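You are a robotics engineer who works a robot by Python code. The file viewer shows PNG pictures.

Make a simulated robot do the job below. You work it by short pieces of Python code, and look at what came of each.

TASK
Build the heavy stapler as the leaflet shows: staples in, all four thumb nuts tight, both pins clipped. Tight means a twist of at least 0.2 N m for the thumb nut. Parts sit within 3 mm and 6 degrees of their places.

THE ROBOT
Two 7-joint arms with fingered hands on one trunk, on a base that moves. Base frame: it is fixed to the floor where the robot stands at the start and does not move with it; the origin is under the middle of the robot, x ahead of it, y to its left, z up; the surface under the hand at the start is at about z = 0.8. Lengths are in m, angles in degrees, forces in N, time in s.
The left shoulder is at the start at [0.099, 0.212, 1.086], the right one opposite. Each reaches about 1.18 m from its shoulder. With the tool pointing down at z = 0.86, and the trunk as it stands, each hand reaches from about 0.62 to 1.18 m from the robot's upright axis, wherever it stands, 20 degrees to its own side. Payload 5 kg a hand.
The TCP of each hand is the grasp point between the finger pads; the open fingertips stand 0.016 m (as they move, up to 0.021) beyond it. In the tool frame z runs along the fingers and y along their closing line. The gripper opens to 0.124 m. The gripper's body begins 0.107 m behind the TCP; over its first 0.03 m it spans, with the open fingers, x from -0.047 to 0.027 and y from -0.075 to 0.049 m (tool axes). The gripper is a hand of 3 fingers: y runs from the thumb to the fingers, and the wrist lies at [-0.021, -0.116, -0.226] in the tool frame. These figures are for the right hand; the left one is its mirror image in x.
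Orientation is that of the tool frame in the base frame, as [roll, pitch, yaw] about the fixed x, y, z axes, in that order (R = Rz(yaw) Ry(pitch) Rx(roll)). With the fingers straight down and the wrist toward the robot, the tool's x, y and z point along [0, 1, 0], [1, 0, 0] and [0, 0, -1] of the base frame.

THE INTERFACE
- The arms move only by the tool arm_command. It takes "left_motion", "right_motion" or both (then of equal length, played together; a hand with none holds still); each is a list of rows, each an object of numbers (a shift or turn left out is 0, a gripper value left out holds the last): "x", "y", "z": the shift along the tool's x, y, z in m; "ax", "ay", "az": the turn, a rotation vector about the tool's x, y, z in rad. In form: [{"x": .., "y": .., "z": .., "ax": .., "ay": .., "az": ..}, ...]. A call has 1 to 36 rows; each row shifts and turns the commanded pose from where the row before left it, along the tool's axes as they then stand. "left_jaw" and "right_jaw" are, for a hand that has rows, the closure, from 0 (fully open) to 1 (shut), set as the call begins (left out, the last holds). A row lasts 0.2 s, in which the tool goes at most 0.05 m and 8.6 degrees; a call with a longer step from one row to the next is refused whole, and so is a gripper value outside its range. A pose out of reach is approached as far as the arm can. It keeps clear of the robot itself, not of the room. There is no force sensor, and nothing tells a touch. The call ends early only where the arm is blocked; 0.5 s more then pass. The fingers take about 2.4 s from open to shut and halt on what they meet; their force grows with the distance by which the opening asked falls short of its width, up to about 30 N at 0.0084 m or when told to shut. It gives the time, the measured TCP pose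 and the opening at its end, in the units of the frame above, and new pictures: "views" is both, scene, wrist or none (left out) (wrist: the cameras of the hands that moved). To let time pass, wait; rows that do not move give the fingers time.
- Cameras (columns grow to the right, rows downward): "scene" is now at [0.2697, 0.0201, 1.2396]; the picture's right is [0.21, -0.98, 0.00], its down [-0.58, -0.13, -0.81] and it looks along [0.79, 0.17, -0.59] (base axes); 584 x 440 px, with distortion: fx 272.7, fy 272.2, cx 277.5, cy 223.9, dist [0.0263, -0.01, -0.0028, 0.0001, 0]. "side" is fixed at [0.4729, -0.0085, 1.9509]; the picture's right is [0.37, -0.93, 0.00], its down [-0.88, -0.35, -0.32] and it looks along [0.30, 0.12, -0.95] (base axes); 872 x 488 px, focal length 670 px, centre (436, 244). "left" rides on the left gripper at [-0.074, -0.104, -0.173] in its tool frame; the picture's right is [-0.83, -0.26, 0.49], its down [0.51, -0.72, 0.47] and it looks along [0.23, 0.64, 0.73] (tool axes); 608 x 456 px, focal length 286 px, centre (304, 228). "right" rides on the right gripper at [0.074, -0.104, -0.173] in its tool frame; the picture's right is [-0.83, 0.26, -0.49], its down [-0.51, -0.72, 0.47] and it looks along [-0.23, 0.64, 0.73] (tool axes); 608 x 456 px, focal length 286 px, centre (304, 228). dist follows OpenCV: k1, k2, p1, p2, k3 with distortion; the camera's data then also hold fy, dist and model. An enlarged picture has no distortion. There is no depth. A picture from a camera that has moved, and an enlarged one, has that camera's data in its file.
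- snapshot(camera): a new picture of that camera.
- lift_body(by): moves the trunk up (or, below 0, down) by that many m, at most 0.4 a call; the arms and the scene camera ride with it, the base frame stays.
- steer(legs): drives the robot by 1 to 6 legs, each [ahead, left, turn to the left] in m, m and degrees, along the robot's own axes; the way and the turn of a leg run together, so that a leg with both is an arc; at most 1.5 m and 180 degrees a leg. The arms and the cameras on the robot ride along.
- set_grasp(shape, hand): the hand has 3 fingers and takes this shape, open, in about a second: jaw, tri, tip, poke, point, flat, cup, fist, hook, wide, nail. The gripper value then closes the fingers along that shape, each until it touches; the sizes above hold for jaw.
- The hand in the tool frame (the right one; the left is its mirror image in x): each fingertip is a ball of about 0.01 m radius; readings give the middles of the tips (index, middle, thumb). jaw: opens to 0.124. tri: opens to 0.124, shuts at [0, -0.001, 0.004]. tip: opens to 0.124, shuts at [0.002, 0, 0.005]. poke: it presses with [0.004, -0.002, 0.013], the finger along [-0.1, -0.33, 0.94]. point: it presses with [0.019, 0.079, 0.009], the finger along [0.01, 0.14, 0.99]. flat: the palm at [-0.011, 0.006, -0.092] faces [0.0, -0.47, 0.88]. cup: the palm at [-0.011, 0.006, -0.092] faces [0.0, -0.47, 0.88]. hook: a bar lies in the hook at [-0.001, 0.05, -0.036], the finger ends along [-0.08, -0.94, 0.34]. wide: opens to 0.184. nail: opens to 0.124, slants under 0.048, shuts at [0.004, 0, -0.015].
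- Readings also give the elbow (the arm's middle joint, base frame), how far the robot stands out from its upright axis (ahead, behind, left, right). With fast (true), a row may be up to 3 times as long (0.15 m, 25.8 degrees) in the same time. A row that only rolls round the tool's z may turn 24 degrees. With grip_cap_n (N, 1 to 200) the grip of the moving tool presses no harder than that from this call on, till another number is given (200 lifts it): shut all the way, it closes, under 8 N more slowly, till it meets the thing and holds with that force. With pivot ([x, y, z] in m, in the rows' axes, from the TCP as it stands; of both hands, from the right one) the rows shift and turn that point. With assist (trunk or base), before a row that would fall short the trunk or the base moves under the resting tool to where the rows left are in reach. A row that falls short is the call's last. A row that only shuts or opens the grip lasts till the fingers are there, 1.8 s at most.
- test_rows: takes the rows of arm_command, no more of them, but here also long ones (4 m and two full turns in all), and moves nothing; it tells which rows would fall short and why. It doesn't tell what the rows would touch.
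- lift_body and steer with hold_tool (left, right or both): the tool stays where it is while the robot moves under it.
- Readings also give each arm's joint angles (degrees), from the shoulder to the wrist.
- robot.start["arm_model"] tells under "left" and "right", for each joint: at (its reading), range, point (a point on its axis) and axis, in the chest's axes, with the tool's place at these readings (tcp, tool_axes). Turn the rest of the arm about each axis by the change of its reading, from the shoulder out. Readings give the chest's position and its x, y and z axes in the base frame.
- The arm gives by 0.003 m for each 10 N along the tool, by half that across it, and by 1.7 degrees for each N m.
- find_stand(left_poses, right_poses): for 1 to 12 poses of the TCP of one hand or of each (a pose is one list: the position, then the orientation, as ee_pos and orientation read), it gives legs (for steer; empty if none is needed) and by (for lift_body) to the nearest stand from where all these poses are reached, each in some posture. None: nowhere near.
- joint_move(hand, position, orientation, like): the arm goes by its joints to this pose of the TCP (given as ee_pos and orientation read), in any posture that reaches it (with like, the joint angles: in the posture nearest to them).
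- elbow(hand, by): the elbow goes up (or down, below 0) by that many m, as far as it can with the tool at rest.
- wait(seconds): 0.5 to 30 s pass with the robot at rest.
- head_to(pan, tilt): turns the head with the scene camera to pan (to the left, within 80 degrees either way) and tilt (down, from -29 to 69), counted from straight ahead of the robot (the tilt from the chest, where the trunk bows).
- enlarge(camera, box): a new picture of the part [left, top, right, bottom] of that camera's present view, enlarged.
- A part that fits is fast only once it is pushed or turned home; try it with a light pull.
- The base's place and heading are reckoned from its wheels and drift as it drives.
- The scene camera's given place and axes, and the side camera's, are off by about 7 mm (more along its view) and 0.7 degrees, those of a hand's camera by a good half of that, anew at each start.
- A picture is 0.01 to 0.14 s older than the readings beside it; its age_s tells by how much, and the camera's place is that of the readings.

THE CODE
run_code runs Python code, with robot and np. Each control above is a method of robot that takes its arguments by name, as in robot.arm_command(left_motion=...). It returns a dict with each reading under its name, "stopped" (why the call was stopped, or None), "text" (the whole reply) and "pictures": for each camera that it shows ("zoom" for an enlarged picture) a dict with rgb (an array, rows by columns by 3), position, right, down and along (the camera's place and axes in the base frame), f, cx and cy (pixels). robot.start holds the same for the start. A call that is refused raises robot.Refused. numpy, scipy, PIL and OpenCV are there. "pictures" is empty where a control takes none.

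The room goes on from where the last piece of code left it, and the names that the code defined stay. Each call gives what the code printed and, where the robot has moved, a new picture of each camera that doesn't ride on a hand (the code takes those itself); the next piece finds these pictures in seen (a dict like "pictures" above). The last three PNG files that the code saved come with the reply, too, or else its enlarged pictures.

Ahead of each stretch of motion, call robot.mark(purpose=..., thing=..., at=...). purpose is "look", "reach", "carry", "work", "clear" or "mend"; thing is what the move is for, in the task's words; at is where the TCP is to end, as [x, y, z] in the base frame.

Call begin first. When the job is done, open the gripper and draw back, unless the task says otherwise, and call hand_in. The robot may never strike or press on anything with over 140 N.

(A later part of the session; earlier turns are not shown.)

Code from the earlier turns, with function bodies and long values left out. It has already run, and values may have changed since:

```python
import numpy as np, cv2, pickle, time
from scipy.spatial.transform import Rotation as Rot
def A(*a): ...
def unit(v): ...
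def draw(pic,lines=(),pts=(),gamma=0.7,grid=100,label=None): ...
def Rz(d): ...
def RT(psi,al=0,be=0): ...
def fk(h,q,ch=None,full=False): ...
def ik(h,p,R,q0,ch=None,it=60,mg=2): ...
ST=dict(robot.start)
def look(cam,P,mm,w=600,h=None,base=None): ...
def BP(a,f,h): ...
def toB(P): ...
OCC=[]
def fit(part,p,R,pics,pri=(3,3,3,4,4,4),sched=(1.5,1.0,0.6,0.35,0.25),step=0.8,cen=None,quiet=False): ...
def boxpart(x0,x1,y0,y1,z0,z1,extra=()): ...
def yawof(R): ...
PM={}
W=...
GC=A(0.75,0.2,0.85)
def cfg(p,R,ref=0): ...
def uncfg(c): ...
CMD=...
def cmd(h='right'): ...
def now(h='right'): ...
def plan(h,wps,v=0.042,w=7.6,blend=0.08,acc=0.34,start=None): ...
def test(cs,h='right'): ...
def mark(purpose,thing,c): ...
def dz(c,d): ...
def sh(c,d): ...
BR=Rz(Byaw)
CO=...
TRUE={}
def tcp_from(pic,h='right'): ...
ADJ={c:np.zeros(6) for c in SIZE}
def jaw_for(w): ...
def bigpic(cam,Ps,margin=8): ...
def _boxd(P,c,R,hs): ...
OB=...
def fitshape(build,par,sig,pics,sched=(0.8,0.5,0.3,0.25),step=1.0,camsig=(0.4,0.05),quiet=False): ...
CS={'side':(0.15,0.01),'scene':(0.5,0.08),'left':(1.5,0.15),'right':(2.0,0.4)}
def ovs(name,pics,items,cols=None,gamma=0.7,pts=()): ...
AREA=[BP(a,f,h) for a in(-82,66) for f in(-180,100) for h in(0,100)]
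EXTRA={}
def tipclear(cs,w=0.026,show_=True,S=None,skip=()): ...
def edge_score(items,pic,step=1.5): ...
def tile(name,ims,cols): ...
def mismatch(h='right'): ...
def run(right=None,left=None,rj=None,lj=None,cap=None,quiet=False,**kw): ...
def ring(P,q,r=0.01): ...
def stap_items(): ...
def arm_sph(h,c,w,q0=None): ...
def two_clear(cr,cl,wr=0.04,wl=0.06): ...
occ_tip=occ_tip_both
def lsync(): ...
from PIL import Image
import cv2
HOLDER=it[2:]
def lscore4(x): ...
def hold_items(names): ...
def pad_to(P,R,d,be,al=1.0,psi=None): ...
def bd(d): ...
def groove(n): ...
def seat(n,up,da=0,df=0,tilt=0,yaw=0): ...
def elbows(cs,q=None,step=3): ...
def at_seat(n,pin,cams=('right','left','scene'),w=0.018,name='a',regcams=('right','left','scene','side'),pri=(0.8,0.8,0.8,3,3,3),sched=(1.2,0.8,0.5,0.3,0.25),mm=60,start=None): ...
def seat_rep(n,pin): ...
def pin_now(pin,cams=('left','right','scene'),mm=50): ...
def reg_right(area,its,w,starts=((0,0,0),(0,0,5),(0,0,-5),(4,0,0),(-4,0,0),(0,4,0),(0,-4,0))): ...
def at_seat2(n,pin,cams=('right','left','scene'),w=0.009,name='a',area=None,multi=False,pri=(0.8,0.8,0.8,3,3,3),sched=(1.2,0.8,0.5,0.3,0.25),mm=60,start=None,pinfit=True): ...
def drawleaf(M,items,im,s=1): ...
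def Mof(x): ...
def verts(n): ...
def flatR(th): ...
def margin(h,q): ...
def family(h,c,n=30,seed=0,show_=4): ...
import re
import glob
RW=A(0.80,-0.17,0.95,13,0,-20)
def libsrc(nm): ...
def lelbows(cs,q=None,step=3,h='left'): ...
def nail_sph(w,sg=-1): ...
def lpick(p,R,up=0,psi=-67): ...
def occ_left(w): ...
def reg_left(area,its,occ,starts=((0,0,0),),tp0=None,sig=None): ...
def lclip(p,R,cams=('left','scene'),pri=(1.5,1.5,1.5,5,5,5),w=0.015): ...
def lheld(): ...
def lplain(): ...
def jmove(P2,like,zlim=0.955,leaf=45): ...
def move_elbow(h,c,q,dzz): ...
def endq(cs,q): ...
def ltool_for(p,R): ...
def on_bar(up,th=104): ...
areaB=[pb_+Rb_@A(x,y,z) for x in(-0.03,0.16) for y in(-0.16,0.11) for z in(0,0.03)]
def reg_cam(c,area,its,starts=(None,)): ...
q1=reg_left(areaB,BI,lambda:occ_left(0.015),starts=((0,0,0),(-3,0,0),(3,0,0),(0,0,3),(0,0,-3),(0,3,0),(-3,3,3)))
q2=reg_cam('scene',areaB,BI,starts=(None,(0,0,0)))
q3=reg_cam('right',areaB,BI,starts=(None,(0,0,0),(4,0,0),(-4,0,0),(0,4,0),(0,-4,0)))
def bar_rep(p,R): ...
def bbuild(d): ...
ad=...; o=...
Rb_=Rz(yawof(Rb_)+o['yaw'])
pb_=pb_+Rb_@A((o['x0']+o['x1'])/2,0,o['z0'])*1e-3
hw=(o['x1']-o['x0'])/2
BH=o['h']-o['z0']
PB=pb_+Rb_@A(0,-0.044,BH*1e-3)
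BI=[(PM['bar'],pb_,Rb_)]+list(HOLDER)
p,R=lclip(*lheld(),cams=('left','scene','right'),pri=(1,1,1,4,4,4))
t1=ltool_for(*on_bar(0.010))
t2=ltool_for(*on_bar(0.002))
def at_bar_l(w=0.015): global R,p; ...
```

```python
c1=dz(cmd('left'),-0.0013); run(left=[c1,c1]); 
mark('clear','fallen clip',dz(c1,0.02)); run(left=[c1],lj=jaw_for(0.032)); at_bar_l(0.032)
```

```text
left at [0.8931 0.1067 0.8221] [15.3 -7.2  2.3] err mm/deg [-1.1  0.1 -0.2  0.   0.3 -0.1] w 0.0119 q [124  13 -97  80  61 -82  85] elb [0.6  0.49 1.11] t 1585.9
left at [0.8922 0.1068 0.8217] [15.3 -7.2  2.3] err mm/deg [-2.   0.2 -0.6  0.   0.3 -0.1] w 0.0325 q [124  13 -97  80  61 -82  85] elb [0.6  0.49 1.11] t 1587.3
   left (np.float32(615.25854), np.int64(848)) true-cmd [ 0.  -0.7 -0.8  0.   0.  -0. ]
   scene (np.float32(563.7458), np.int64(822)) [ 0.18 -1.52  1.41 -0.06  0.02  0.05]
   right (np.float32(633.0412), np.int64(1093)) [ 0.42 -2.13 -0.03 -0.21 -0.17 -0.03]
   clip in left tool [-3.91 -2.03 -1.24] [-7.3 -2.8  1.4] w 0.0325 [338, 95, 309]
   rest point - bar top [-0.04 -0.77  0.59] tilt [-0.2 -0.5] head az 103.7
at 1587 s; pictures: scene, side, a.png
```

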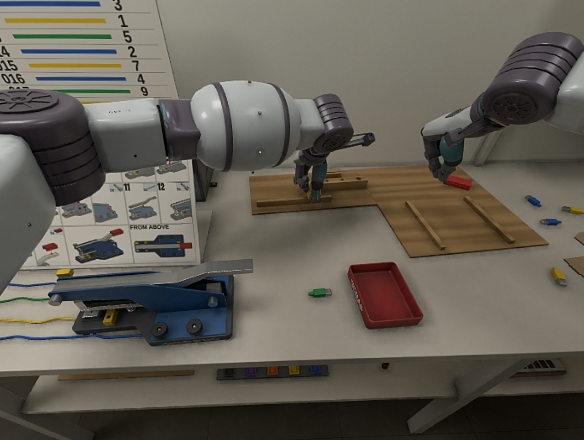

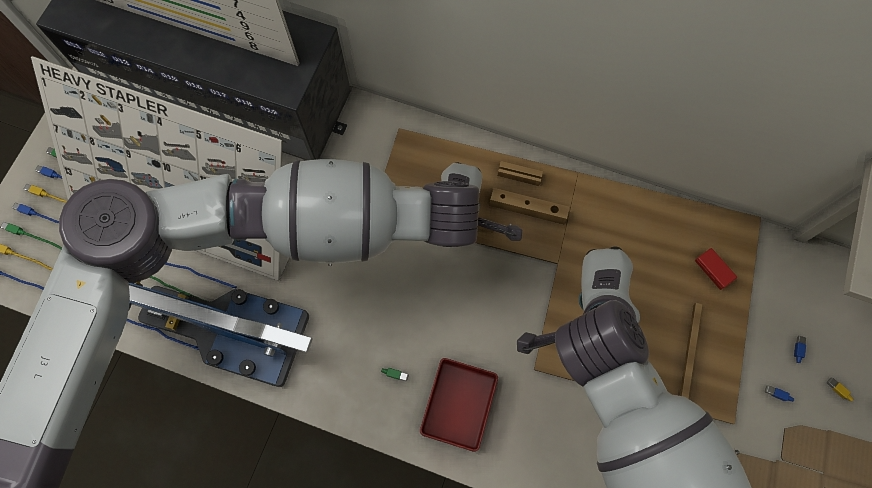

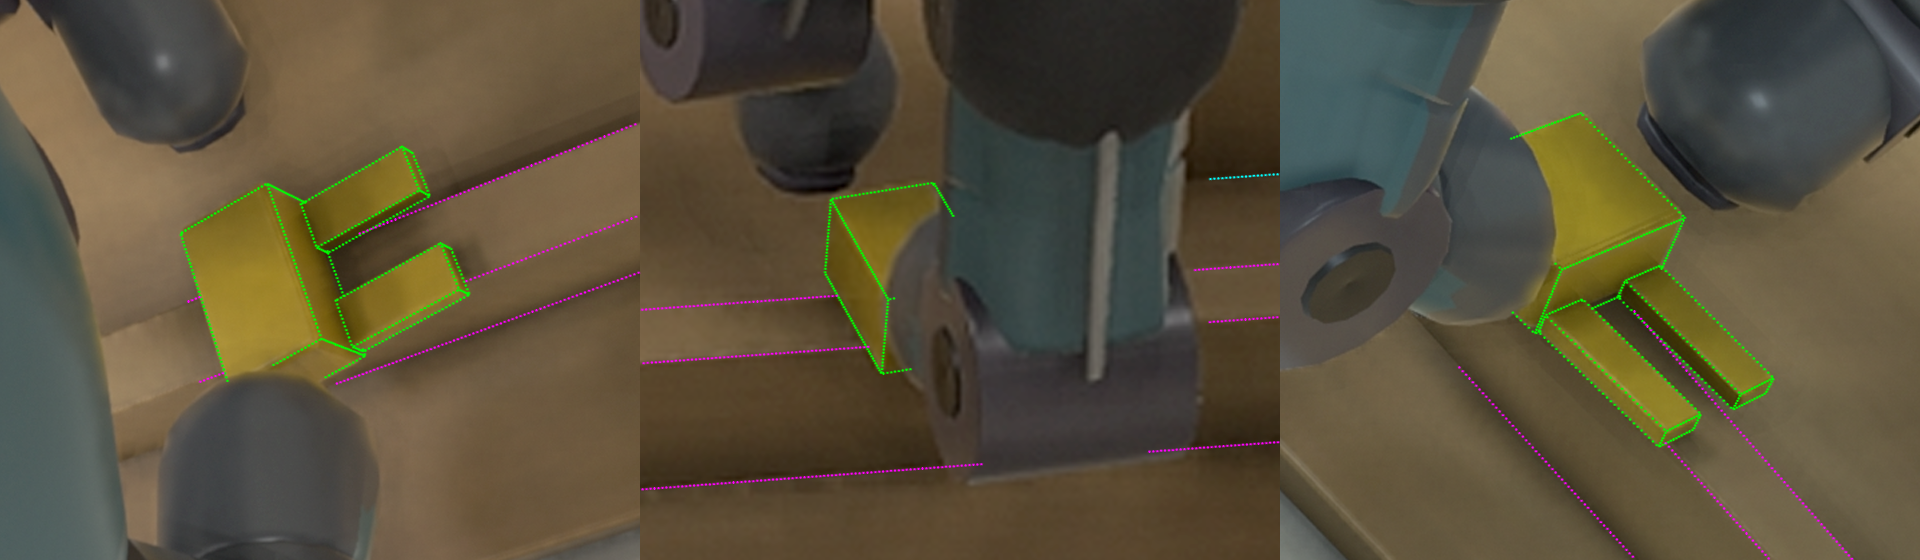

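```python
W['clip1']=(p,R); pcb,Rcb=p.copy(),R.copy()
RP=pad_to(*seat('pin2',5),(2,0,-3),35,al=0,psi=93); SR,qRP=arm_sph('right',RP,0.02,A(115,26,-86,96,126,-69,-21))
RPh=pad_to(*seat('pin2',40,da=10),(2,0,-3),35,al=0,psi=93); SR2,_=arm_sph('right',RPh,0.02,qRP)
t0,R0c=CO['left']; G=BP(18.3,-154.7,35.5); TG=[G,BP(18.3,-148,39),BP(18.3,-148,47),BP(24,-154.7,35.5)]
SL=nail_sph(0.032); SLp=np.array([s[0] for s in SL]); SLr=np.array([s[1] for s in SL])
def segd(a,b,P):
    d=b-a; t=np.clip((P-a)@d/(d@d),0,1); return np.linalg.norm(a+t[:,None]*d-P,axis=1)
OB['clipF']=(BP(21.7,83,88),BR,A(0.006,0.011,0.008))
q_ref=A(137,50,-95,125,62,-78,65); RS=np.array([s[0] for s in SR+SR2]); RSr=np.array([s[1] for s in SR+SR2])
def view_eval(cam,psi,al,be,full=True):
    R=RT(psi,al,be); p=cam-R@t0; Rc_=R@R0c; v=(G-cam)@Rc_
    if v[2]<0 or abs(v[0]/v[2])>0.85 or abs(v[1]/v[2])>0.62: return None
    P=SLp@R.T+p; k=np.array([s[2] not in('camera',) for s in SL])
    occ=min((segd(cam,T,P[k])-SLr[k]).min() for T in TG)
    if occ<0.012: return None
    cl=min(min(_boxd(X,*OB[n])-r for X,r in zip(P,SLr)) for n in('stapler','leaflet','table','clipF'))
    if cl<0.022: return None
    two=(np.linalg.norm(P[:,None]-RS[None],axis=2)-SLr[:,None]-RSr[None]).min()
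    if two<0.035: return None
    q,e=ik('left',p,R,q_ref)
    if e>1e-3: return None
    PP=fk('left',q,None,True)[2]; el,wr=PP[3],PP[5]; S=[(wr+(el-wr)*s,r) for s,r in((0,0.06),(0.15,0.05),(0.3,0.078),(0.45,0.08),(0.6,0.055),(0.8,0.055),(1,0.08))]
    fc=min(min(_boxd(X,*OB[n])-r for X,r in S) for n in('table','leaflet','stapler')); fo=(segd(cam,G,np.array([s[0] for s in S[1:]]))-np.array([s[1] for s in S[1:]])).min()
    if fc<0.03 or fo<0.01: return None
    return dict(c=cfg(p,R,psi),q=q,mg=margin('left',q),cl=cl,two=two,fc=fc,occ=occ,uv=v[:2]/v[2],d=np.linalg.norm(G-cam),camB=toB(cam),el=el)
rng=np.random.default_rng(1); out=[]
import time; tt=time.time()
while time.time()-tt<50:
    f=rng.uniform(-20,260); el_=rng.uniform(16,33); h=35.5+(f+154.7)*np.tan(np.radians(el_)); a=18.3+(f+154.7)*np.tan(np.radians(rng.uniform(0.3,3.5)))
    if f>65 and 35.5+(73+154.7)*np.tan(np.radians(el_))<108: continue
    o=view_eval(BP(a,f,h),rng.uniform(-130,-10),rng.uniform(-30,70),rng.uniform(-80,40))
    if o and o['mg']>=6: out.append(o)
print(len(out)); out.sort(key=lambda o:o['d']-0.002*min(o['mg'],20))
for o in out[:14]: print(np.round(o['c'][:3],3),np.round(o['c'][3:]),np.round(o['q']).astype(int),o['mg'],'cl',round(o['cl'],3),'two',round(o['two'],3),'fc',round(o['fc'],3),'uv',np.round(o['uv'],2),'d',round(o['d'],3),np.round(o['camB']))
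```

```text
Traceback (most recent call last):
  File "code625", line 31, in <module>
    o=view_eval(BP(a,f,h),rng.uniform(-130,-10),rng.uniform(-30,70),rng.uniform(-80,40))
  File "code625", line 20, in view_eval
    q,e=ik('left',p,R,q_ref)
        ~~^^^^^^^^^^^^^^^^^^
ValueError: Expected `rot_vec` to have shape (3,) or (N, 3), got (0,)
at 1587 s; pictures: none, as the robot has not moved
```

```python
print(libsrc('def Gmat(')[1]); print(libsrc('def toW(')[1])
GRV=G.copy()
pw,Rw=uncfg(RW); pr_,Rr_=CMD['right']; Q_=Rw@Rr_.T; t_=pw-Q_@pr_; print(t_,Rot.from_matrix(Q_).as_rotvec())
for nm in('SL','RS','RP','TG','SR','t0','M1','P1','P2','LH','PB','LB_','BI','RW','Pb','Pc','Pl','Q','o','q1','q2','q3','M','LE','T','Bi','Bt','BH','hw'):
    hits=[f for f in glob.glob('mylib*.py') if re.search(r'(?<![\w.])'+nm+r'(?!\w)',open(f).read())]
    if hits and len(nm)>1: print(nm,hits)
```

```text
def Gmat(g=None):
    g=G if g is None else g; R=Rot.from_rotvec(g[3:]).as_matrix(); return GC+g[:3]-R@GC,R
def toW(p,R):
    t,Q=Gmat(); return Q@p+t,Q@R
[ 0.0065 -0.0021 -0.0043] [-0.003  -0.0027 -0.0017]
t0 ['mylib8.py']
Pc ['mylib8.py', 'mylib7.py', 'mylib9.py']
at 1587 s; pictures: none, as the robot has not moved
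```

```python
G=np.r_[t_-GC+Q_@GC,Rot.from_matrix(Q_).as_rotvec()]; print(G, np.round(cmd('left')-c1,6), np.round(cmd()-RW,6), mismatch('left'))
SR,qRP=arm_sph('right',RP,0.02,A(115,26,-86,96,126,-69,-21)); SR2,_=arm_sph('right',RPh,0.02,qRP); RS=np.array([s[0] for s in SR+SR2]); RSr=np.array([s[1] for s in SR+SR2])
def view_eval(cam,psi,al,be):
    R=RT(psi,al,be); p=cam-R@CO['left'][0]; Rc_=R@CO['left'][1]; v=(GRV-cam)@Rc_
    if v[2]<0 or abs(v[0]/v[2])>0.85 or abs(v[1]/v[2])>0.62: return None
    P=SLp@R.T+p; k=np.array([s[2] not in('camera',) for s in SL])
    occ=min((segd(cam,T,P[k])-SLr[k]).min() for T in TG)
    if occ<0.012: return None
    cl=min(min(_boxd(X,*OB[n])-r for X,r in zip(P,SLr)) for n in('stapler','leaflet','table','clipF'))
    if cl<0.022: return None
    two=(np.linalg.norm(P[:,None]-RS[None],axis=2)-SLr[:,None]-RSr[None]).min()
    if two<0.035: return None
    q,e=ik('left',p,R,q_ref)
    if e>1e-3: return None
    PP=fk('left',q,None,True)[2]; el,wr=PP[3],PP[5]; S=[(wr+(el-wr)*s,r) for s,r in((0,0.06),(0.15,0.05),(0.3,0.078),(0.45,0.08),(0.6,0.055),(0.8,0.055),(1,0.08))]
    fc=min(min(_boxd(X,*OB[n])-r for X,r in S) for n in('table','leaflet','stapler')); fo=(segd(cam,GRV,np.array([s[0] for s in S[1:]]))-np.array([s[1] for s in S[1:]])).min()
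    if fc<0.03 or fo<0.01: return None
    return dict(c=cfg(p,R,psi),q=q,mg=margin('left',q),cl=cl,two=two,fc=fc,occ=occ,uv=v[:2]/v[2],d=np.linalg.norm(GRV-cam),camB=toB(cam),el=el)
rng=np.random.default_rng(1); out=[]; tt=time.time(); n_=0
while time.time()-tt<45:
    f_=rng.uniform(-20,300); el_=rng.uniform(16,33); h_=35.5+(f_+154.7)*np.tan(np.radians(el_)); a_=18.3+(f_+154.7)*np.tan(np.radians(rng.uniform(0.3,3.5)))
    if f_>65 and 35.5+(73+154.7)*np.tan(np.radians(el_))<108: continue
    n_+=1; o=view_eval(BP(a_,f_,h_),rng.uniform(-130,-10),rng.uniform(-30,70),rng.uniform(-80,40))
    if o and o['mg']>=6: out.append(o)
print(n_,len(out)); out.sort(key=lambda o:o['d']-0.002*min(o['mg'],20))
for o in out[:14]: print(np.round(o['c'][:3],3),np.round(o['c'][3:]),np.round(o['q']).astype(int),o['mg'],'cl',round(o['cl'],3),'two',round(o['two'],3),'fc',round(o['fc'],3),'uv',np.round(o['uv'],2),'d',round(o['d'],3),np.round(o['camB']))
```

```text
[ 0.0045 -0.0008 -0.0029 -0.003  -0.0027 -0.0017] [-0. -0.  0.  0.  0. -0.] [ 0. -0.  0.  0. -0.  0.] (np.float64(2.0628816483708134), np.float64(0.310376306467512))
64318 1422
[0.651 0.48  0.844] [-87.   3.   1.] [124  73 -97 112 122 -59 -60] 32 cl 0.03 two 0.051 fc 0.07 uv [ 0.05 -0.35] d 0.323 [ 25. 124. 199.]
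[0.647 0.445 0.867] [-58.  23. -26.] [111  77 -89 109 148 -48 -55] 16 cl 0.024 two 0.04 fc 0.047 uv [ 0.32 -0.  ] d 0.321 [ 22. 128. 188.]
[0.682 0.462 0.894] [-86.  16.  12.] [124  77 -94 113 131 -47 -71] 31 cl 0.028 two 0.038 fc 0.092 uv [ 0.31 -0.25] d 0.331 [ 21. 131. 203.]
[0.686 0.459 0.896] [-78.  23.   3.] [119  77 -91 110 140 -46 -69] 24 cl 0.027 two 0.041 fc 0.074 uv [ 0.41 -0.16] d 0.331 [ 27. 133. 200.]
[0.643 0.496 0.83 ] [-89.   2.  -4.] [123  72 -97 109 123 -64 -62] 35 cl 0.026 two 0.067 fc 0.051 uv [-0.02 -0.39] d 0.333 [ 35. 138. 193.]
[0.656 0.445 0.874] [-67.  24. -21.] [112  75 -88 106 148 -53 -60] 16 cl 0.026 two 0.035 fc 0.037 uv [ 0.31 -0.02] d 0.327 [ 36. 131. 192.]
[0.635 0.496 0.82 ] [-89.   6.  -6.] [120  73 -96 107 127 -64 -65] 37 cl 0.023 two 0.072 fc 0.04 uv [-0.03 -0.37] d 0.335 [ 35. 149. 177.]
[0.647 0.454 0.878] [-78.  20. -10.] [117  75 -91 109 141 -56 -63] 23 cl 0.04 two 0.037 fc 0.057 uv [ 0.22 -0.09] d 0.335 [ 27. 135. 203.]
[0.633 0.459 0.864] [-71.  20. -20.] [114  75 -91 107 145 -57 -60] 19 cl 0.024 two 0.045 fc 0.043 uv [ 0.19 -0.08] d 0.336 [ 27. 143. 192.]
[0.625 0.466 0.857] [-81.  16. -14.] [117  74 -92 108 139 -61 -63] 25 cl 0.023 two 0.049 fc 0.047 uv [ 0.1  -0.15] d 0.339 [ 27. 143. 196.]
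[0.729 0.474 0.964] [-76.  31.  20.] [123  82 -92 114 144 -30 -79] 20 cl 0.024 two 0.072 fc 0.119 uv [ 0.85 -0.22] d 0.339 [ 21. 132. 216.]
[0.695 0.466 0.913] [-96.  10.  25.] [128  77 -96 115 126 -46 -81] 29 cl 0.024 two 0.04 fc 0.114 uv [ 0.26 -0.34] d 0.34 [ 26. 138. 207.]
[0.698 0.464 0.922] [-80.  22.   8.] [122  77 -91 111 137 -45 -70] 27 cl 0.029 two 0.045 fc 0.09 uv [ 0.48 -0.17] d 0.343 [ 30. 135. 220.]
[0.689 0.492 0.895] [-88.   5.  17.] [129  77 -97 115 118 -51 -65] 29 cl 0.026 two 0.056 fc 0.113 uv [ 0.22 -0.41] d 0.344 [ 20. 136. 219.]
at 1587 s; pictures: none, as the robot has not moved
```

```python
def elev(o): return np.degrees(np.arctan2(o['camB'][2]-35.5,o['camB'][1]+154.7))
for lim in (21,24):
    sel=[o for o in out if elev(o)<lim and o['mg']>=12]; sel.sort(key=lambda o:o['d']); print('elev<',lim,len(sel))
    for o in sel[:7]: print(np.round(o['c'][:3],3),np.round(o['c'][3:]),np.round(o['q']).astype(int),o['mg'],'cl',round(o['cl'],3),'two',round(o['two'],3),'fc',round(o['fc'],3),'uv',np.round(o['uv'],2),'d',round(o['d'],3),np.round(o['camB']),round(elev(o)))
```

```text
elev< 21 44
[0.637 0.519 0.825] [-84.  14.  -8.] [118  76 -96 104 137 -62 -72] 27 cl 0.022 two 0.101 fc 0.037 uv [ 0.05 -0.34] d 0.369 [ 32. 190. 165.] 21
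[0.654 0.484 0.897] [-107.   20.   24.] [ 121   80  -94  111  147  -56 -104] 17 cl 0.03 two 0.069 fc 0.087 uv [ 0.14 -0.14] d 0.374 [ 25. 194. 169.] 21
[0.659 0.498 0.876] [-104.   22.   18.] [ 118   78  -93  106  148  -60 -101] 16 cl 0.024 two 0.084 fc 0.059 uv [ 0.11 -0.17] d 0.382 [ 39. 207. 157.] 19
[0.658 0.509 0.876] [-82.  28.   0.] [117  80 -93 105 151 -55 -84] 13 cl 0.034 two 0.094 fc 0.06 uv [ 0.26 -0.17] d 0.382 [ 22. 203. 170.] 21
[0.646 0.516 0.854] [-80.  24.  -8.] [116  78 -93 103 148 -60 -77] 16 cl 0.032 two 0.103 fc 0.04 uv [ 0.18 -0.2 ] d 0.384 [ 31. 206. 168.] 20
[0.675 0.5   0.901] [-109.   15.   31.] [ 124   81  -96  110  145  -54 -109] 19 cl 0.022 two 0.082 fc 0.092 uv [ 0.13 -0.24] d 0.384 [ 37. 206. 167.] 20
[0.659 0.526 0.885] [-106.   14.   27.] [ 125   83  -98  111  141  -56 -105] 23 cl 0.026 two 0.108 fc 0.1 uv [ 0.05 -0.25] d 0.401 [ 21. 225. 166.] 19
elev< 24 134
[0.644 0.45  0.885] [-103.   26.   16.] [116  77 -91 110 149 -56 -97] 15 cl 0.023 two 0.037 fc 0.066 uv [ 0.15 -0.07] d 0.342 [ 25. 164. 161.] 22
[0.674 0.463 0.898] [-108.   12.   31.] [ 125   79  -97  115  137  -48 -101] 27 cl 0.026 two 0.045 fc 0.106 uv [ 0.14 -0.24] d 0.345 [ 24. 162. 172.] 23
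[0.662 0.494 0.863] [-72.  23.  -7.] [116  79 -93 107 145 -50 -70] 19 cl 0.025 two 0.08 fc 0.059 uv [ 0.31 -0.2 ] d 0.354 [ 20. 170. 177.] 23
[0.657 0.478 0.872] [-86.  25.   1.] [116  77 -91 107 147 -56 -81] 17 cl 0.032 two 0.062 fc 0.051 uv [ 0.22 -0.15] d 0.355 [ 30. 173. 173.] 23
[0.656 0.462 0.911] [-114.   17.   30.] [ 122   79  -93  113  145  -56 -107] 19 cl 0.029 two 0.047 fc 0.097 uv [ 0.15 -0.11] d 0.361 [ 31. 176. 179.] 23
[0.695 0.486 0.929] [-105.   18.   39.] [ 125   83  -96  113  148  -44 -112] 16 cl 0.023 two 0.067 fc 0.111 uv [ 0.3  -0.31] d 0.366 [ 28. 185. 170.] 22
[0.637 0.519 0.825] [-84.  14.  -8.] [118  76 -96 104 137 -62 -72] 27 cl 0.022 two 0.101 fc 0.037 uv [ 0.05 -0.34] d 0.369 [ 32. 190. 165.] 21
at 1587 s; pictures: none, as the robot has not moved
```

```python
best=None
for k in range(4000):
    o=view_eval(BP(rng.uniform(21,26),*((lambda f:(f,35.5+(f+154.7)*np.tan(np.radians(rng.uniform(21,23)))))(rng.uniform(170,200)))),rng.uniform(-112,-80),rng.uniform(8,26),rng.uniform(0,32))
    if o:
        s=min(o['cl']/0.03,o['two']/0.06,o['fc']/0.08,o['mg']/24)
        if best is None or s>best[0]: best=(s,o)
o=best[1]; LV2=o['c'].copy(); print(np.round(LV2,3),np.round(o['q']),o['mg'],o['cl'],o['two'],o['fc'],o['uv'],np.round(o['camB']))
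def grasp_cfg(p,R,brel,di=(2.3,-3.0),dt=(1.6,-3.3),bi=A(3.6,20,8.5),bt=A(0.2,-20,8.5),ps=14):
    """tool pose with the index and thumb balls on the clip's end faces at (x,z)=di,dt; brel = lean from the clip's axis"""
    Pi=A(di[0],20,di[1]); Pt=A(dt[0],-20,dt[1]); y=unit(Pi-Pt); z=A(-np.sin(np.radians(brel)),0,-np.cos(np.radians(brel))); z=unit(z-y*(z@y)); Fc=np.c_[np.cross(y,z),y,z]
    yt=unit(bi-bt); zt=unit(A(0,0,1)-yt*yt[2]); Ft=np.c_[np.cross(yt,zt),yt,zt]; tR=R@Fc@Ft.T
    return cfg(p+R@(Pi+Pt)/2*1e-3-tR@(bi+bt)/2*1e-3,tR,ps)
RG=grasp_cfg(pcb,Rcb,28); print(np.round(RG,4))
EXTRA['bar']=(pb_+A(0,0,BH/2e3),Rb_,A(hw*1e-3,0.105,BH/2e3)); EXTRA['table']=OB['table']; EXTRA['board1']=(pb_+Rb_@A(0.06,-0.02,-0.0025),Rb_,A(0.095,0.16,0.0025))
print({k:v for k,v in tipclear([RG],0.03,show_=False).items() if v[0]<60}); family('right',RG,show_=2)
RH=dz(RG,0.025); c0=cmd('left')
csL=plan('left',[dz(c0,0.045),A(0.76,0.22,0.97,-20,0,8),A(0.665,0.38,0.985,-70,8,15),sh(LV2,A(-0.005,-0.01,0.04)),LV2],v=[0.015,0.042,0.042,0.035,0.02],blend=[0.03,0.08,0.06,0.03])
lelbows(csL,step=4); print({k:v for k,v in tipclear(csL[3:],0,show_=False,S=nail_sph(0.032)).items() if v[0]<50}); r=test(csL,'left')
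csR=plan('right',[A(0.85,0.0,0.95,13,0,-40),sh(RH,A(-0.005,0.0,0.04)),RH],v=[0.04,0.035,0.015],blend=[0.06,0.03]); elbows(csR,step=4); print({k:v for k,v in tipclear(csR,0.03,show_=False).items() if v[0]<50}); r=test(csR)
for d_ in (6,8,10,12): print(d_,two_clear([cmd()]*d_+csR,csL,0.03,0.032))
```

```text
[   0.669    0.49     0.901 -108.43     9.968   30.995] [ 127.   81.  -97.  114.  136.  -51. -102.] 28 0.031467407813661835 0.07221325646370204 0.11279613678606945 [ 0.0912 -0.2486] [ 23. 188. 180.]
[  0.8908   0.1108   0.8304  11.9161   5.1527 -62.427 ]
{'leaflet': (36.8, 'wrist', 0), 'pinholder': (33.4, 'ix tip', 0), 'bar': (10.8, 'th tip', 0), 'table': (18.9, 'camera', 0), 'board1': (14.0, 'th tip', 0)}
right [  0.891   0.111   0.83   11.916   5.153 -62.427] 30
     20 [ 135   10 -127   92   39  -95   61] {'table': 0.088, 'leaflet': 0.037} [ 0.596 -0.072  1.191]
     19 [ 134   11 -126   92   38  -96   60] {'table': 0.088, 'leaflet': 0.037} [ 0.596 -0.078  1.183]
0 [0.89 0.11 0.83] [15. -7.  2.] elb [0.6  0.48 1.12] [125  13 -97  80  62 -82  84] 33 0.0 {'table': 0.211, 'leaflet': 0.065, 'stapler': 0.119, 'tray': 0.225}
4 [0.87 0.13 0.89] [ 8. -6.  4.] elb [0.59 0.53 1.15] [129  18 -96  89  63 -83  80] 32 0.0 {'table': 0.261, 'leaflet': 0.083, 'stapler': 0.154, 'tray': 0.265}
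8 [0.77 0.22 0.96] [-20.  -0.   8.] elb [0.52 0.67 1.19] [135  38 -94 115  63 -75  59] 29 0.0 {'table': 0.308, 'leaflet': 0.166, 'stapler': 0.191, 'tray': 0.349}
12 [0.7  0.31 0.98] [-50.   5.  12.] elb [0.4  0.8  1.17] [135  58 -93 127  72 -57  23] 17 0.0 {'table': 0.298, 'leaflet': 0.199, 'stapler': 0.184, 'tray': 0.447}
16 [0.66 0.4  0.97] [-79.   8.  19.] elb [0.28 0.86 1.14] [132  75 -91 126 103 -46 -35] 18 0.0 {'table': 0.284, 'leaflet': 0.196, 'stapler': 0.174, 'tray': 0.543}
20 [0.66 0.47 0.94] [-106.   10.   30.] elb [0.24 0.88 1.12] [123  81 -88 117 132 -52 -92] 27 0.0 {'table': 0.246, 'leaflet': 0.142, 'stapler': 0.157, 'tray': 0.607}
23 [0.67 0.49 0.9 ] [-108.   10.   31.] elb [0.24 0.88 1.11] [ 120   81  -90  114  135  -52 -101] 29 0.0 {'table': 0.217, 'leaflet': 0.113, 'stapler': 0.126, 'tray': 0.607}
   worst {'table': 0.211, 'leaflet': 0.065, 'stapler': 0.119, 'tray': 0.225}
{'leaflet': (31.5, 'th ip', 20)}
24 rows: every row is in reach
left fingertips at the last pose, as now bent (base frame): [[0.643, 0.471, 0.917], [0.648, 0.51, 0.958], [0.66, 0.522, 0.91]]
0 [ 0.8  -0.16  0.95] elb [ 0.35 -0.44  1.15] [133  65 -94 114  57 -72  34] {'table': 0.289, 'tray': 0.285, 'leaflet': 0.485, 'lever': 0.408}
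4 [ 0.84 -0.03  0.95] elb [ 0.48 -0.33  1.17] [133  45 -98 111  45 -88  43] {'table': 0.28, 'tray': 0.239, 'leaflet': 0.3, 'lever': 0.268}
8 [0.88 0.09 0.9 ] elb [ 0.58 -0.16  1.16] [ 130   21 -109   99   31 -102   48] {'table': 0.19, 'tray': 0.169, 'leaflet': 0.097, 'lever': 0.131}
12 [0.89 0.11 0.86] elb [ 0.59 -0.12  1.13] [ 127   17 -112   93   27 -103   50] {'table': 0.128, 'tray': 0.132, 'leaflet': 0.056, 'lever': 0.088}
{'leaflet': (40.7, 'wrist', 12), 'pinholder': (39.5, 'ix tip', 12), 'bar': (27.3, 'th tip', 12), 'table': (43.9, 'camera', 12), 'board1': (39.0, 'th tip', 12)}
13 rows: right hand would fall short: row 6, 7, 8, 9, 10, 11, 12, 13 (row 6: the arm would meet the other arm; short by 0.038 m and 5.0 degrees; another posture of the arm reaches the last pose; with assist the robot looks for a place from which the rows are in reach)
right fingertips at the last pose, as now bent (base frame): [[0.9, 0.109, 0.852], [0.872, 0.165, 0.901], [0.886, 0.107, 0.855]]
6 (0.006, 'wrist', 'ix pip', 14)
8 (0.057, 'wrist', 'ix pip', 16)
10 (0.091, 'ix mcp', 'camera', 1)
12 (0.091, 'ix mcp', 'camera', 1)
at 1587 s; pictures: scene, side
```

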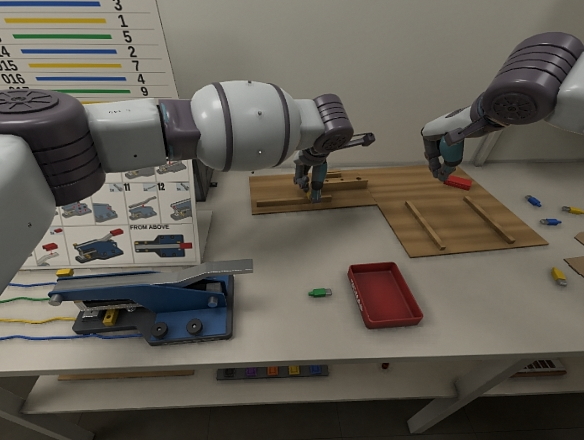

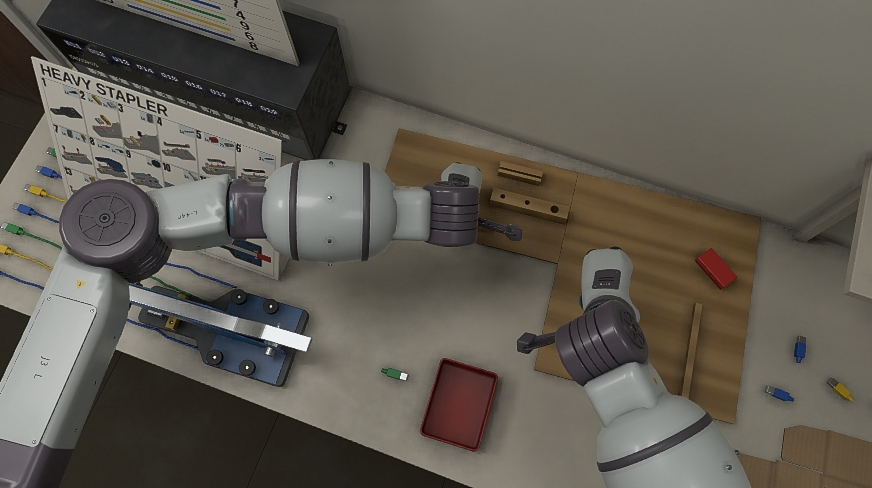

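```python
mark('clear','fallen clip',LV2); run(left=csL)
lplain(); TRUE['right']=uncfg(now()); OCC.clear()
its=stap_items()+[(PM['pin'],*W['pin1']),(PM['pin'],*W['pin2']),(PM['clip'],*W['clip2'])]
q=reg_left(AREA,its,lambda:occ_left(0.032),starts=((0,0,0),(0,4,0),(0,-4,0),(4,0,0),(-4,0,0),(0,0,4),(0,0,-4)))
ovs('a',[q.around(BP(10,-60,40),260,640,640),look('left',GRV,50,640,640),look('side',pcb,70,640,640)],[(PM['clip'],pcb,Rcb),(PM['pin'],*W['pin2'])]+stap_items(),cols=3)
```

```text
left at [0.6667 0.4896 0.8985] [-108.3   10.1   31.3] err mm/deg [-2.1 -0.8 -2.   0.1  0.1  0.3] w 0.0325 q [ 115   81  -86  115  134  -52 -102] elb [0.23 0.88 1.12] t 1592.5
   left (np.float32(1364.4473), np.int64(2268)) true-cmd [-4.3  3.3 -2.5  0.2 -0.   0.1]
at 1593 s; pictures: scene, side, a.png
```

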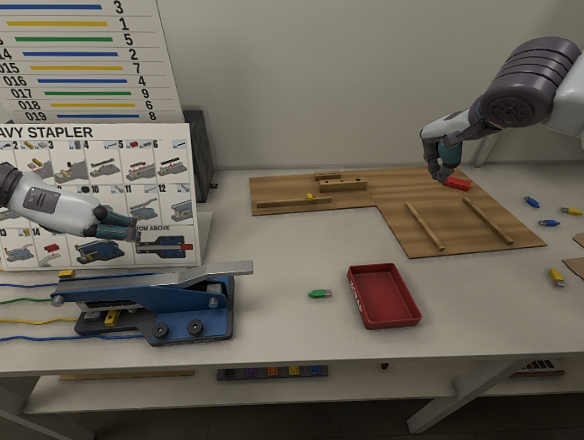

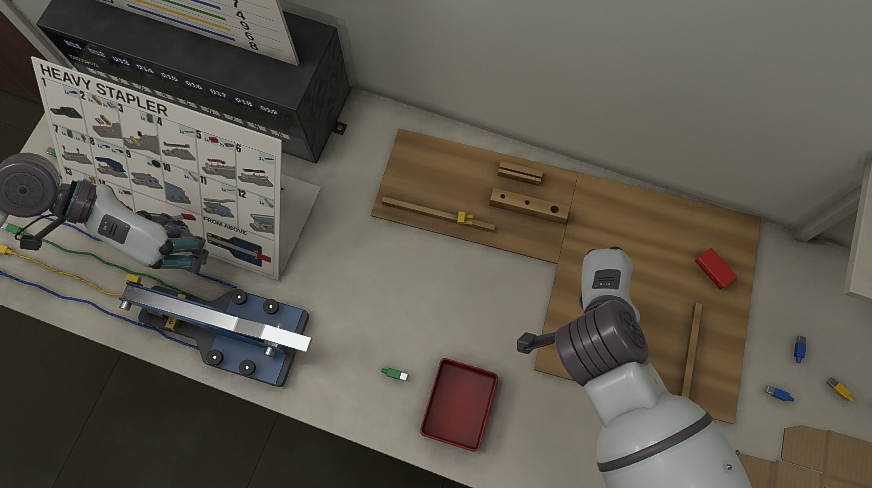

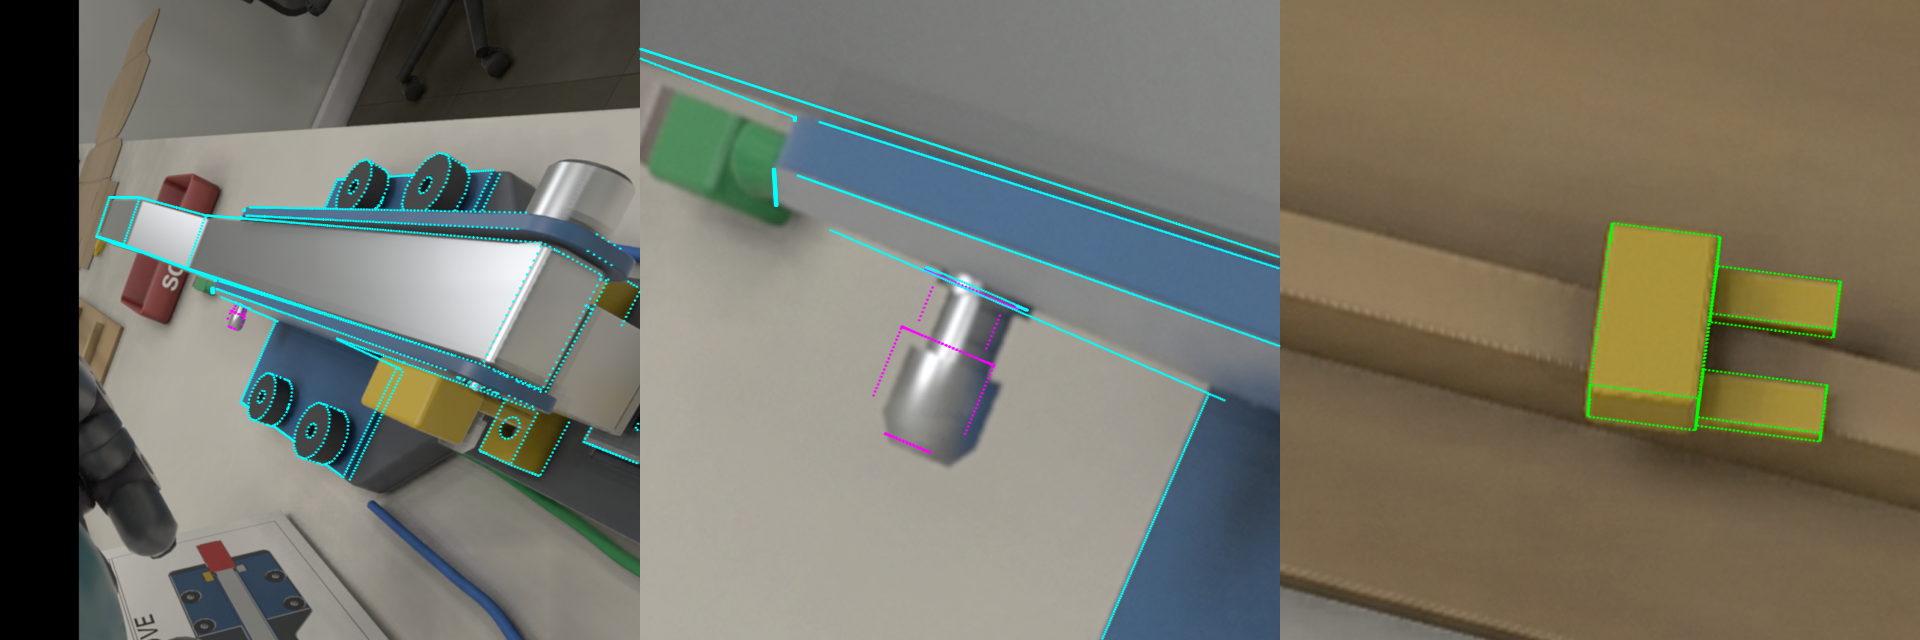

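```python
def upright(q,P,up=A(0,0,1)):
    """turn a picture so that world up points up"""
    import copy
    u0=q.proj(P); u1=q.proj(P+0.005*up); d=u1-u0; ang=np.arctan2(d[0],-d[1]); o=copy.copy(q); H_,W_=q.rgb.shape[:2]
    Mx=cv2.getRotationMatrix2D((W_/2-0.5,H_/2-0.5),np.degrees(ang),1); o.rgb=cv2.warpAffine(q.rgb,Mx,(W_,H_),flags=cv2.INTER_CUBIC); return o,Mx
def gridpic(q,P,lines,name='a',gamma=0.8):
    o,Mx=upright(q,P); im=np.ascontiguousarray((255*(o.rgb/255.)**gamma).astype(np.uint8))
    for L,col,txt in lines:
        uv=q.proj(np.array(L))-0.5; uv=np.c_[uv,np.ones(len(uv))]@Mx.T; cv2.polylines(im,[np.round(uv*8).astype(np.int32)],False,col,1,cv2.LINE_AA,3)
        if txt: cv2.putText(im,txt,tuple(np.round(uv[0]+A(-8,-4)).astype(int)),cv2.FONT_HERSHEY_SIMPLEX,0.45,col,1,cv2.LINE_AA)
    return im
def groove_lines(f=-154.7,h0=24,h1=29,h2=42,h3=46):
    return [([BP(a,f,ha),BP(a,f,hb)],(0,255,0) if a%2==0 else (255,255,0),str(a) if ha==h3 and a%2==0 else '') for a in range(13,30) for ha,hb in((h3,h2),(h0,h1))]+[([BP(33,f,h),BP(30.5,f,h)],(0,255,255),str(h)) for h in range(30,42,2)]
q=look('left',BP(20,-154.7,36),34,1000,1000); Image.fromarray(gridpic(q,GRV,groove_lines())).save('a.png')
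print(PM['pin'].C, np.round(toB(W['pin2'][0]),2), np.round(groove('pin2'),2))
```

```text
[(array([0., 0., 0.]), 8, 1, 11.7, array([0., 0., 1.])), (array([0., 0., 0.]), 3.9, 13.0, 43.4, array([0., 0., 1.])), (array([0., 0., 0.]), 2.85, 44.199999999999996, 47.2, array([0., 0., 1.])), (array([0., 0., 0.]), 3.9, 48.0, 53.8, array([0., 0., 1.]))] [ -27.53 -154.95   35.63] [  18.17 -154.78   35.57]
at 1593 s; pictures: a.png
```

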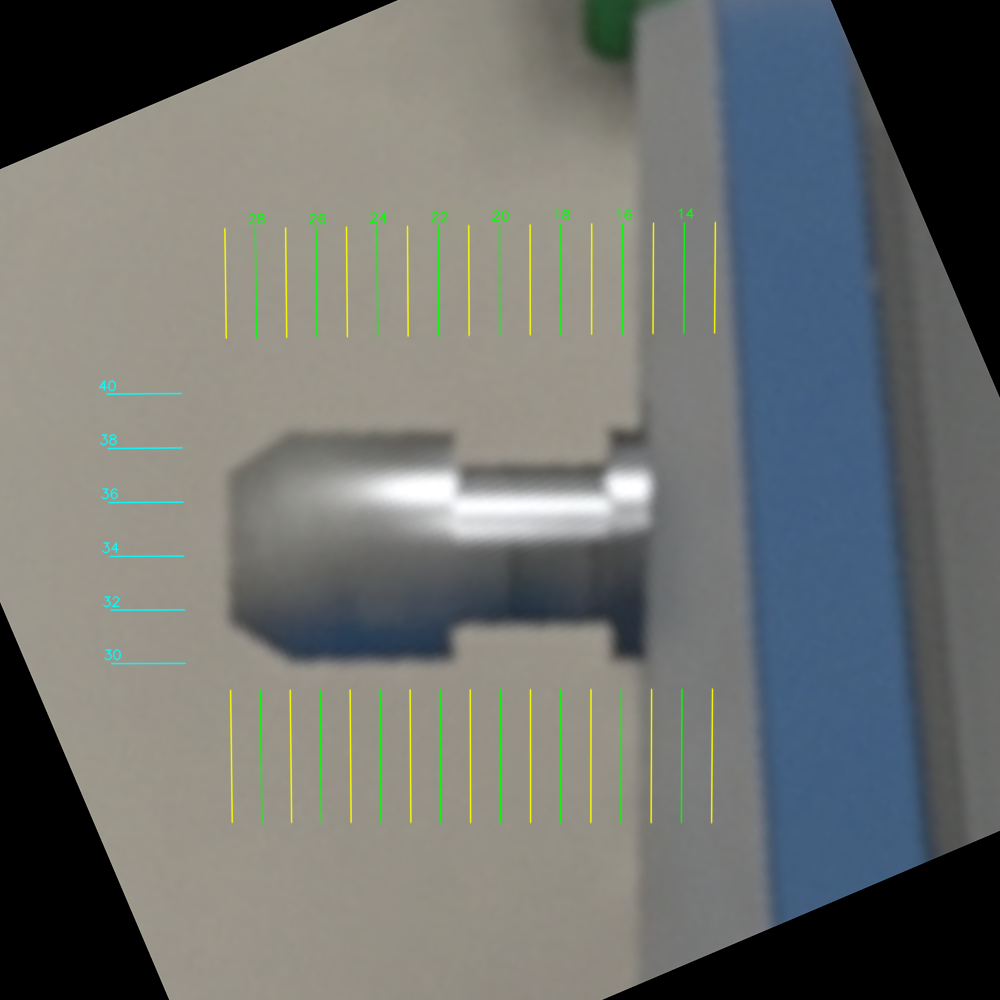

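```python
csR=plan('right',[A(0.85,0.0,0.95,13,0,-40),sh(RH,A(-0.005,0.0,0.04)),RH],v=[0.04,0.035,0.015],blend=[0.06,0.03]); r=test(csR); tc=two_clear(csR,[cmd('left')],0.03,0.032); print(tc)
assert 'every row' in r['text'] and tc[0]>0.05
ADJL=ADJ['left'].copy()
mark('reach','fallen clip',RG); run(right=csR,rj=jaw_for(0.030),cap=5); print(ST['right_fingertips'])
TRUE['right']=uncfg(now()); OCC.clear(); tp,tR=TRUE['right']; ft=np.array(ST['right_fingertips'])
ovs('a',[look(c,pcb+A(0,0,0.012),90,640,560) for c in('right','scene','side')],[(PM['clip'],pcb,Rcb)]+BI,cols=3,pts=(ft[[0,2]]+A(0,0,0.004))@tR.T+tp)
```

```text
13 rows: every row is in reach
right fingertips at the last pose, as now bent (base frame): [[0.9, 0.109, 0.852], [0.872, 0.165, 0.901], [0.886, 0.107, 0.855]]
(0.134, 'wrist', 'mi pip', 12)
right at [0.8954 0.1099 0.8539] [ 11.8   5.2 -62.4] err mm/deg [ 4.6 -0.9 -1.5 -0.2  0.   0. ] w 0.0320 q [ 126   16 -112   92   26 -102   49] elb [ 0.59 -0.12  1.13] t 1595.5
[[0.0011, 0.0242, 0.0052], [-0.0136, -0.0048, -0.0569], [0.0001, -0.0259, 0.0038]]
at 1596 s; pictures: scene, side, a.png
```

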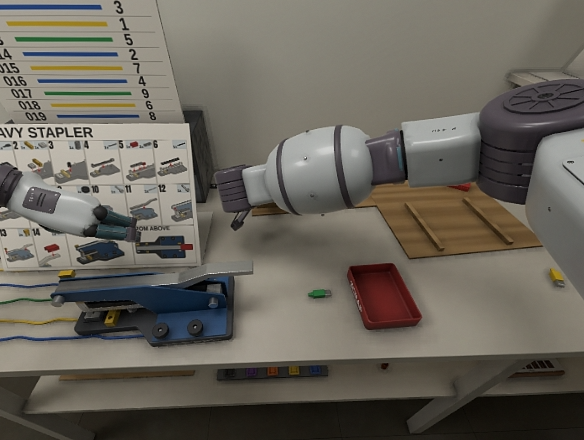

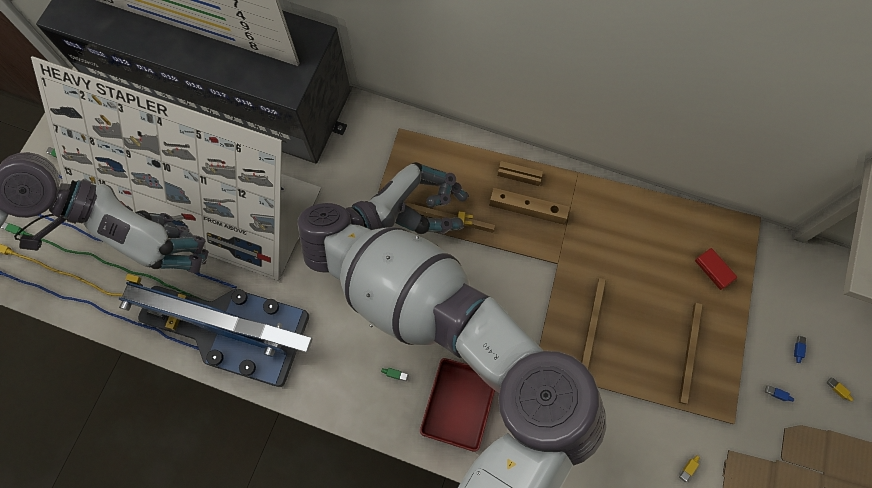

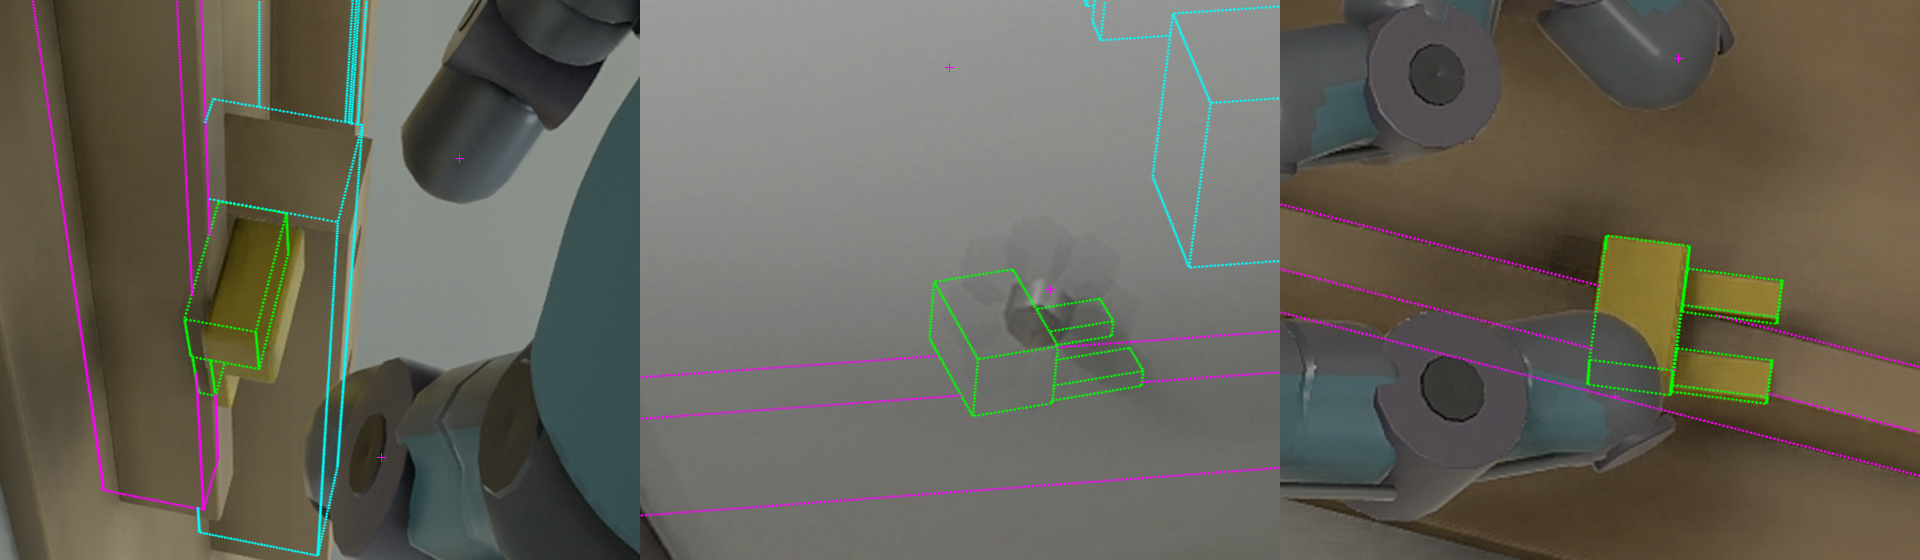

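```python
BI2=BI+[(PM['clip'],pcb,Rcb)]
areaC=[pb_+Rb_@A(x,y,z) for x in(-0.02,0.14) for y in(-0.16,0.0) for z in(0,0.035)]
occ_tip(0.032); ADJ['side']=np.zeros(6); qs_=reg_cam('side',areaC,BI2)
reg_right(areaC,BI2,0.032,starts=((0,0,0),(4,0,-2),(4,-3,-3),(6,0,-4),(2,2,-4)))
pcb,Rcb=fit(PM['clip'],pcb,Rcb,[look(c,pcb,60,700) for c in('right','side')],pri=(0.7,0.7,0.5,1,1,2),cen=(0,0,-8),step=0.4); W['clip1']=(pcb,Rcb)
def ball_pts(): tp,tR=TRUE['right']; ft=np.array(ST['right_fingertips']); return [tp+tR@(ft[0]+DI),tp+tR@(ft[2]+DT)]
DI,DT=A(0,0,0.0035),A(0,0,0.0045)
def ball_show(cams=('right','side'),mm=80,items=()):
    B=ball_pts(); p,R=W['clip1']; print('   balls in clip',np.round((np.array(B)-p)@R*1e3,1).tolist())
    tile('a',[draw(q,[ring(B[0],q,0.0093),ring(B[1],q,0.0107)]+[l*1e-3@R.T+p for l in PM['clip'].L],(),0.7) for q in [look(c,(B[0]+B[1]+p)/3,mm,950) for c in cams]],len(cams))
ball_show()
```

```text
side (np.float32(868.1376), np.int64(1051)) [ 0.05 -0.11  0.02  0.01  0.    0.  ]
   right (np.float32(591.46954), np.int64(995)) true-cmd [ 4.2  3.3 -3.7 -0.1  0.   0. ]
  fit d(mm,deg) [-0.08  0.03  0.06  0.62 -0.64  0.23] n 1013 inl 0.79 sd [0.05 0.03 0.04 0.23 0.29 0.22]
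   balls in clip [[25.6, 29.2, -2.5], [22.7, -20.8, -0.7]]
at 1596 s; pictures: a.png
```

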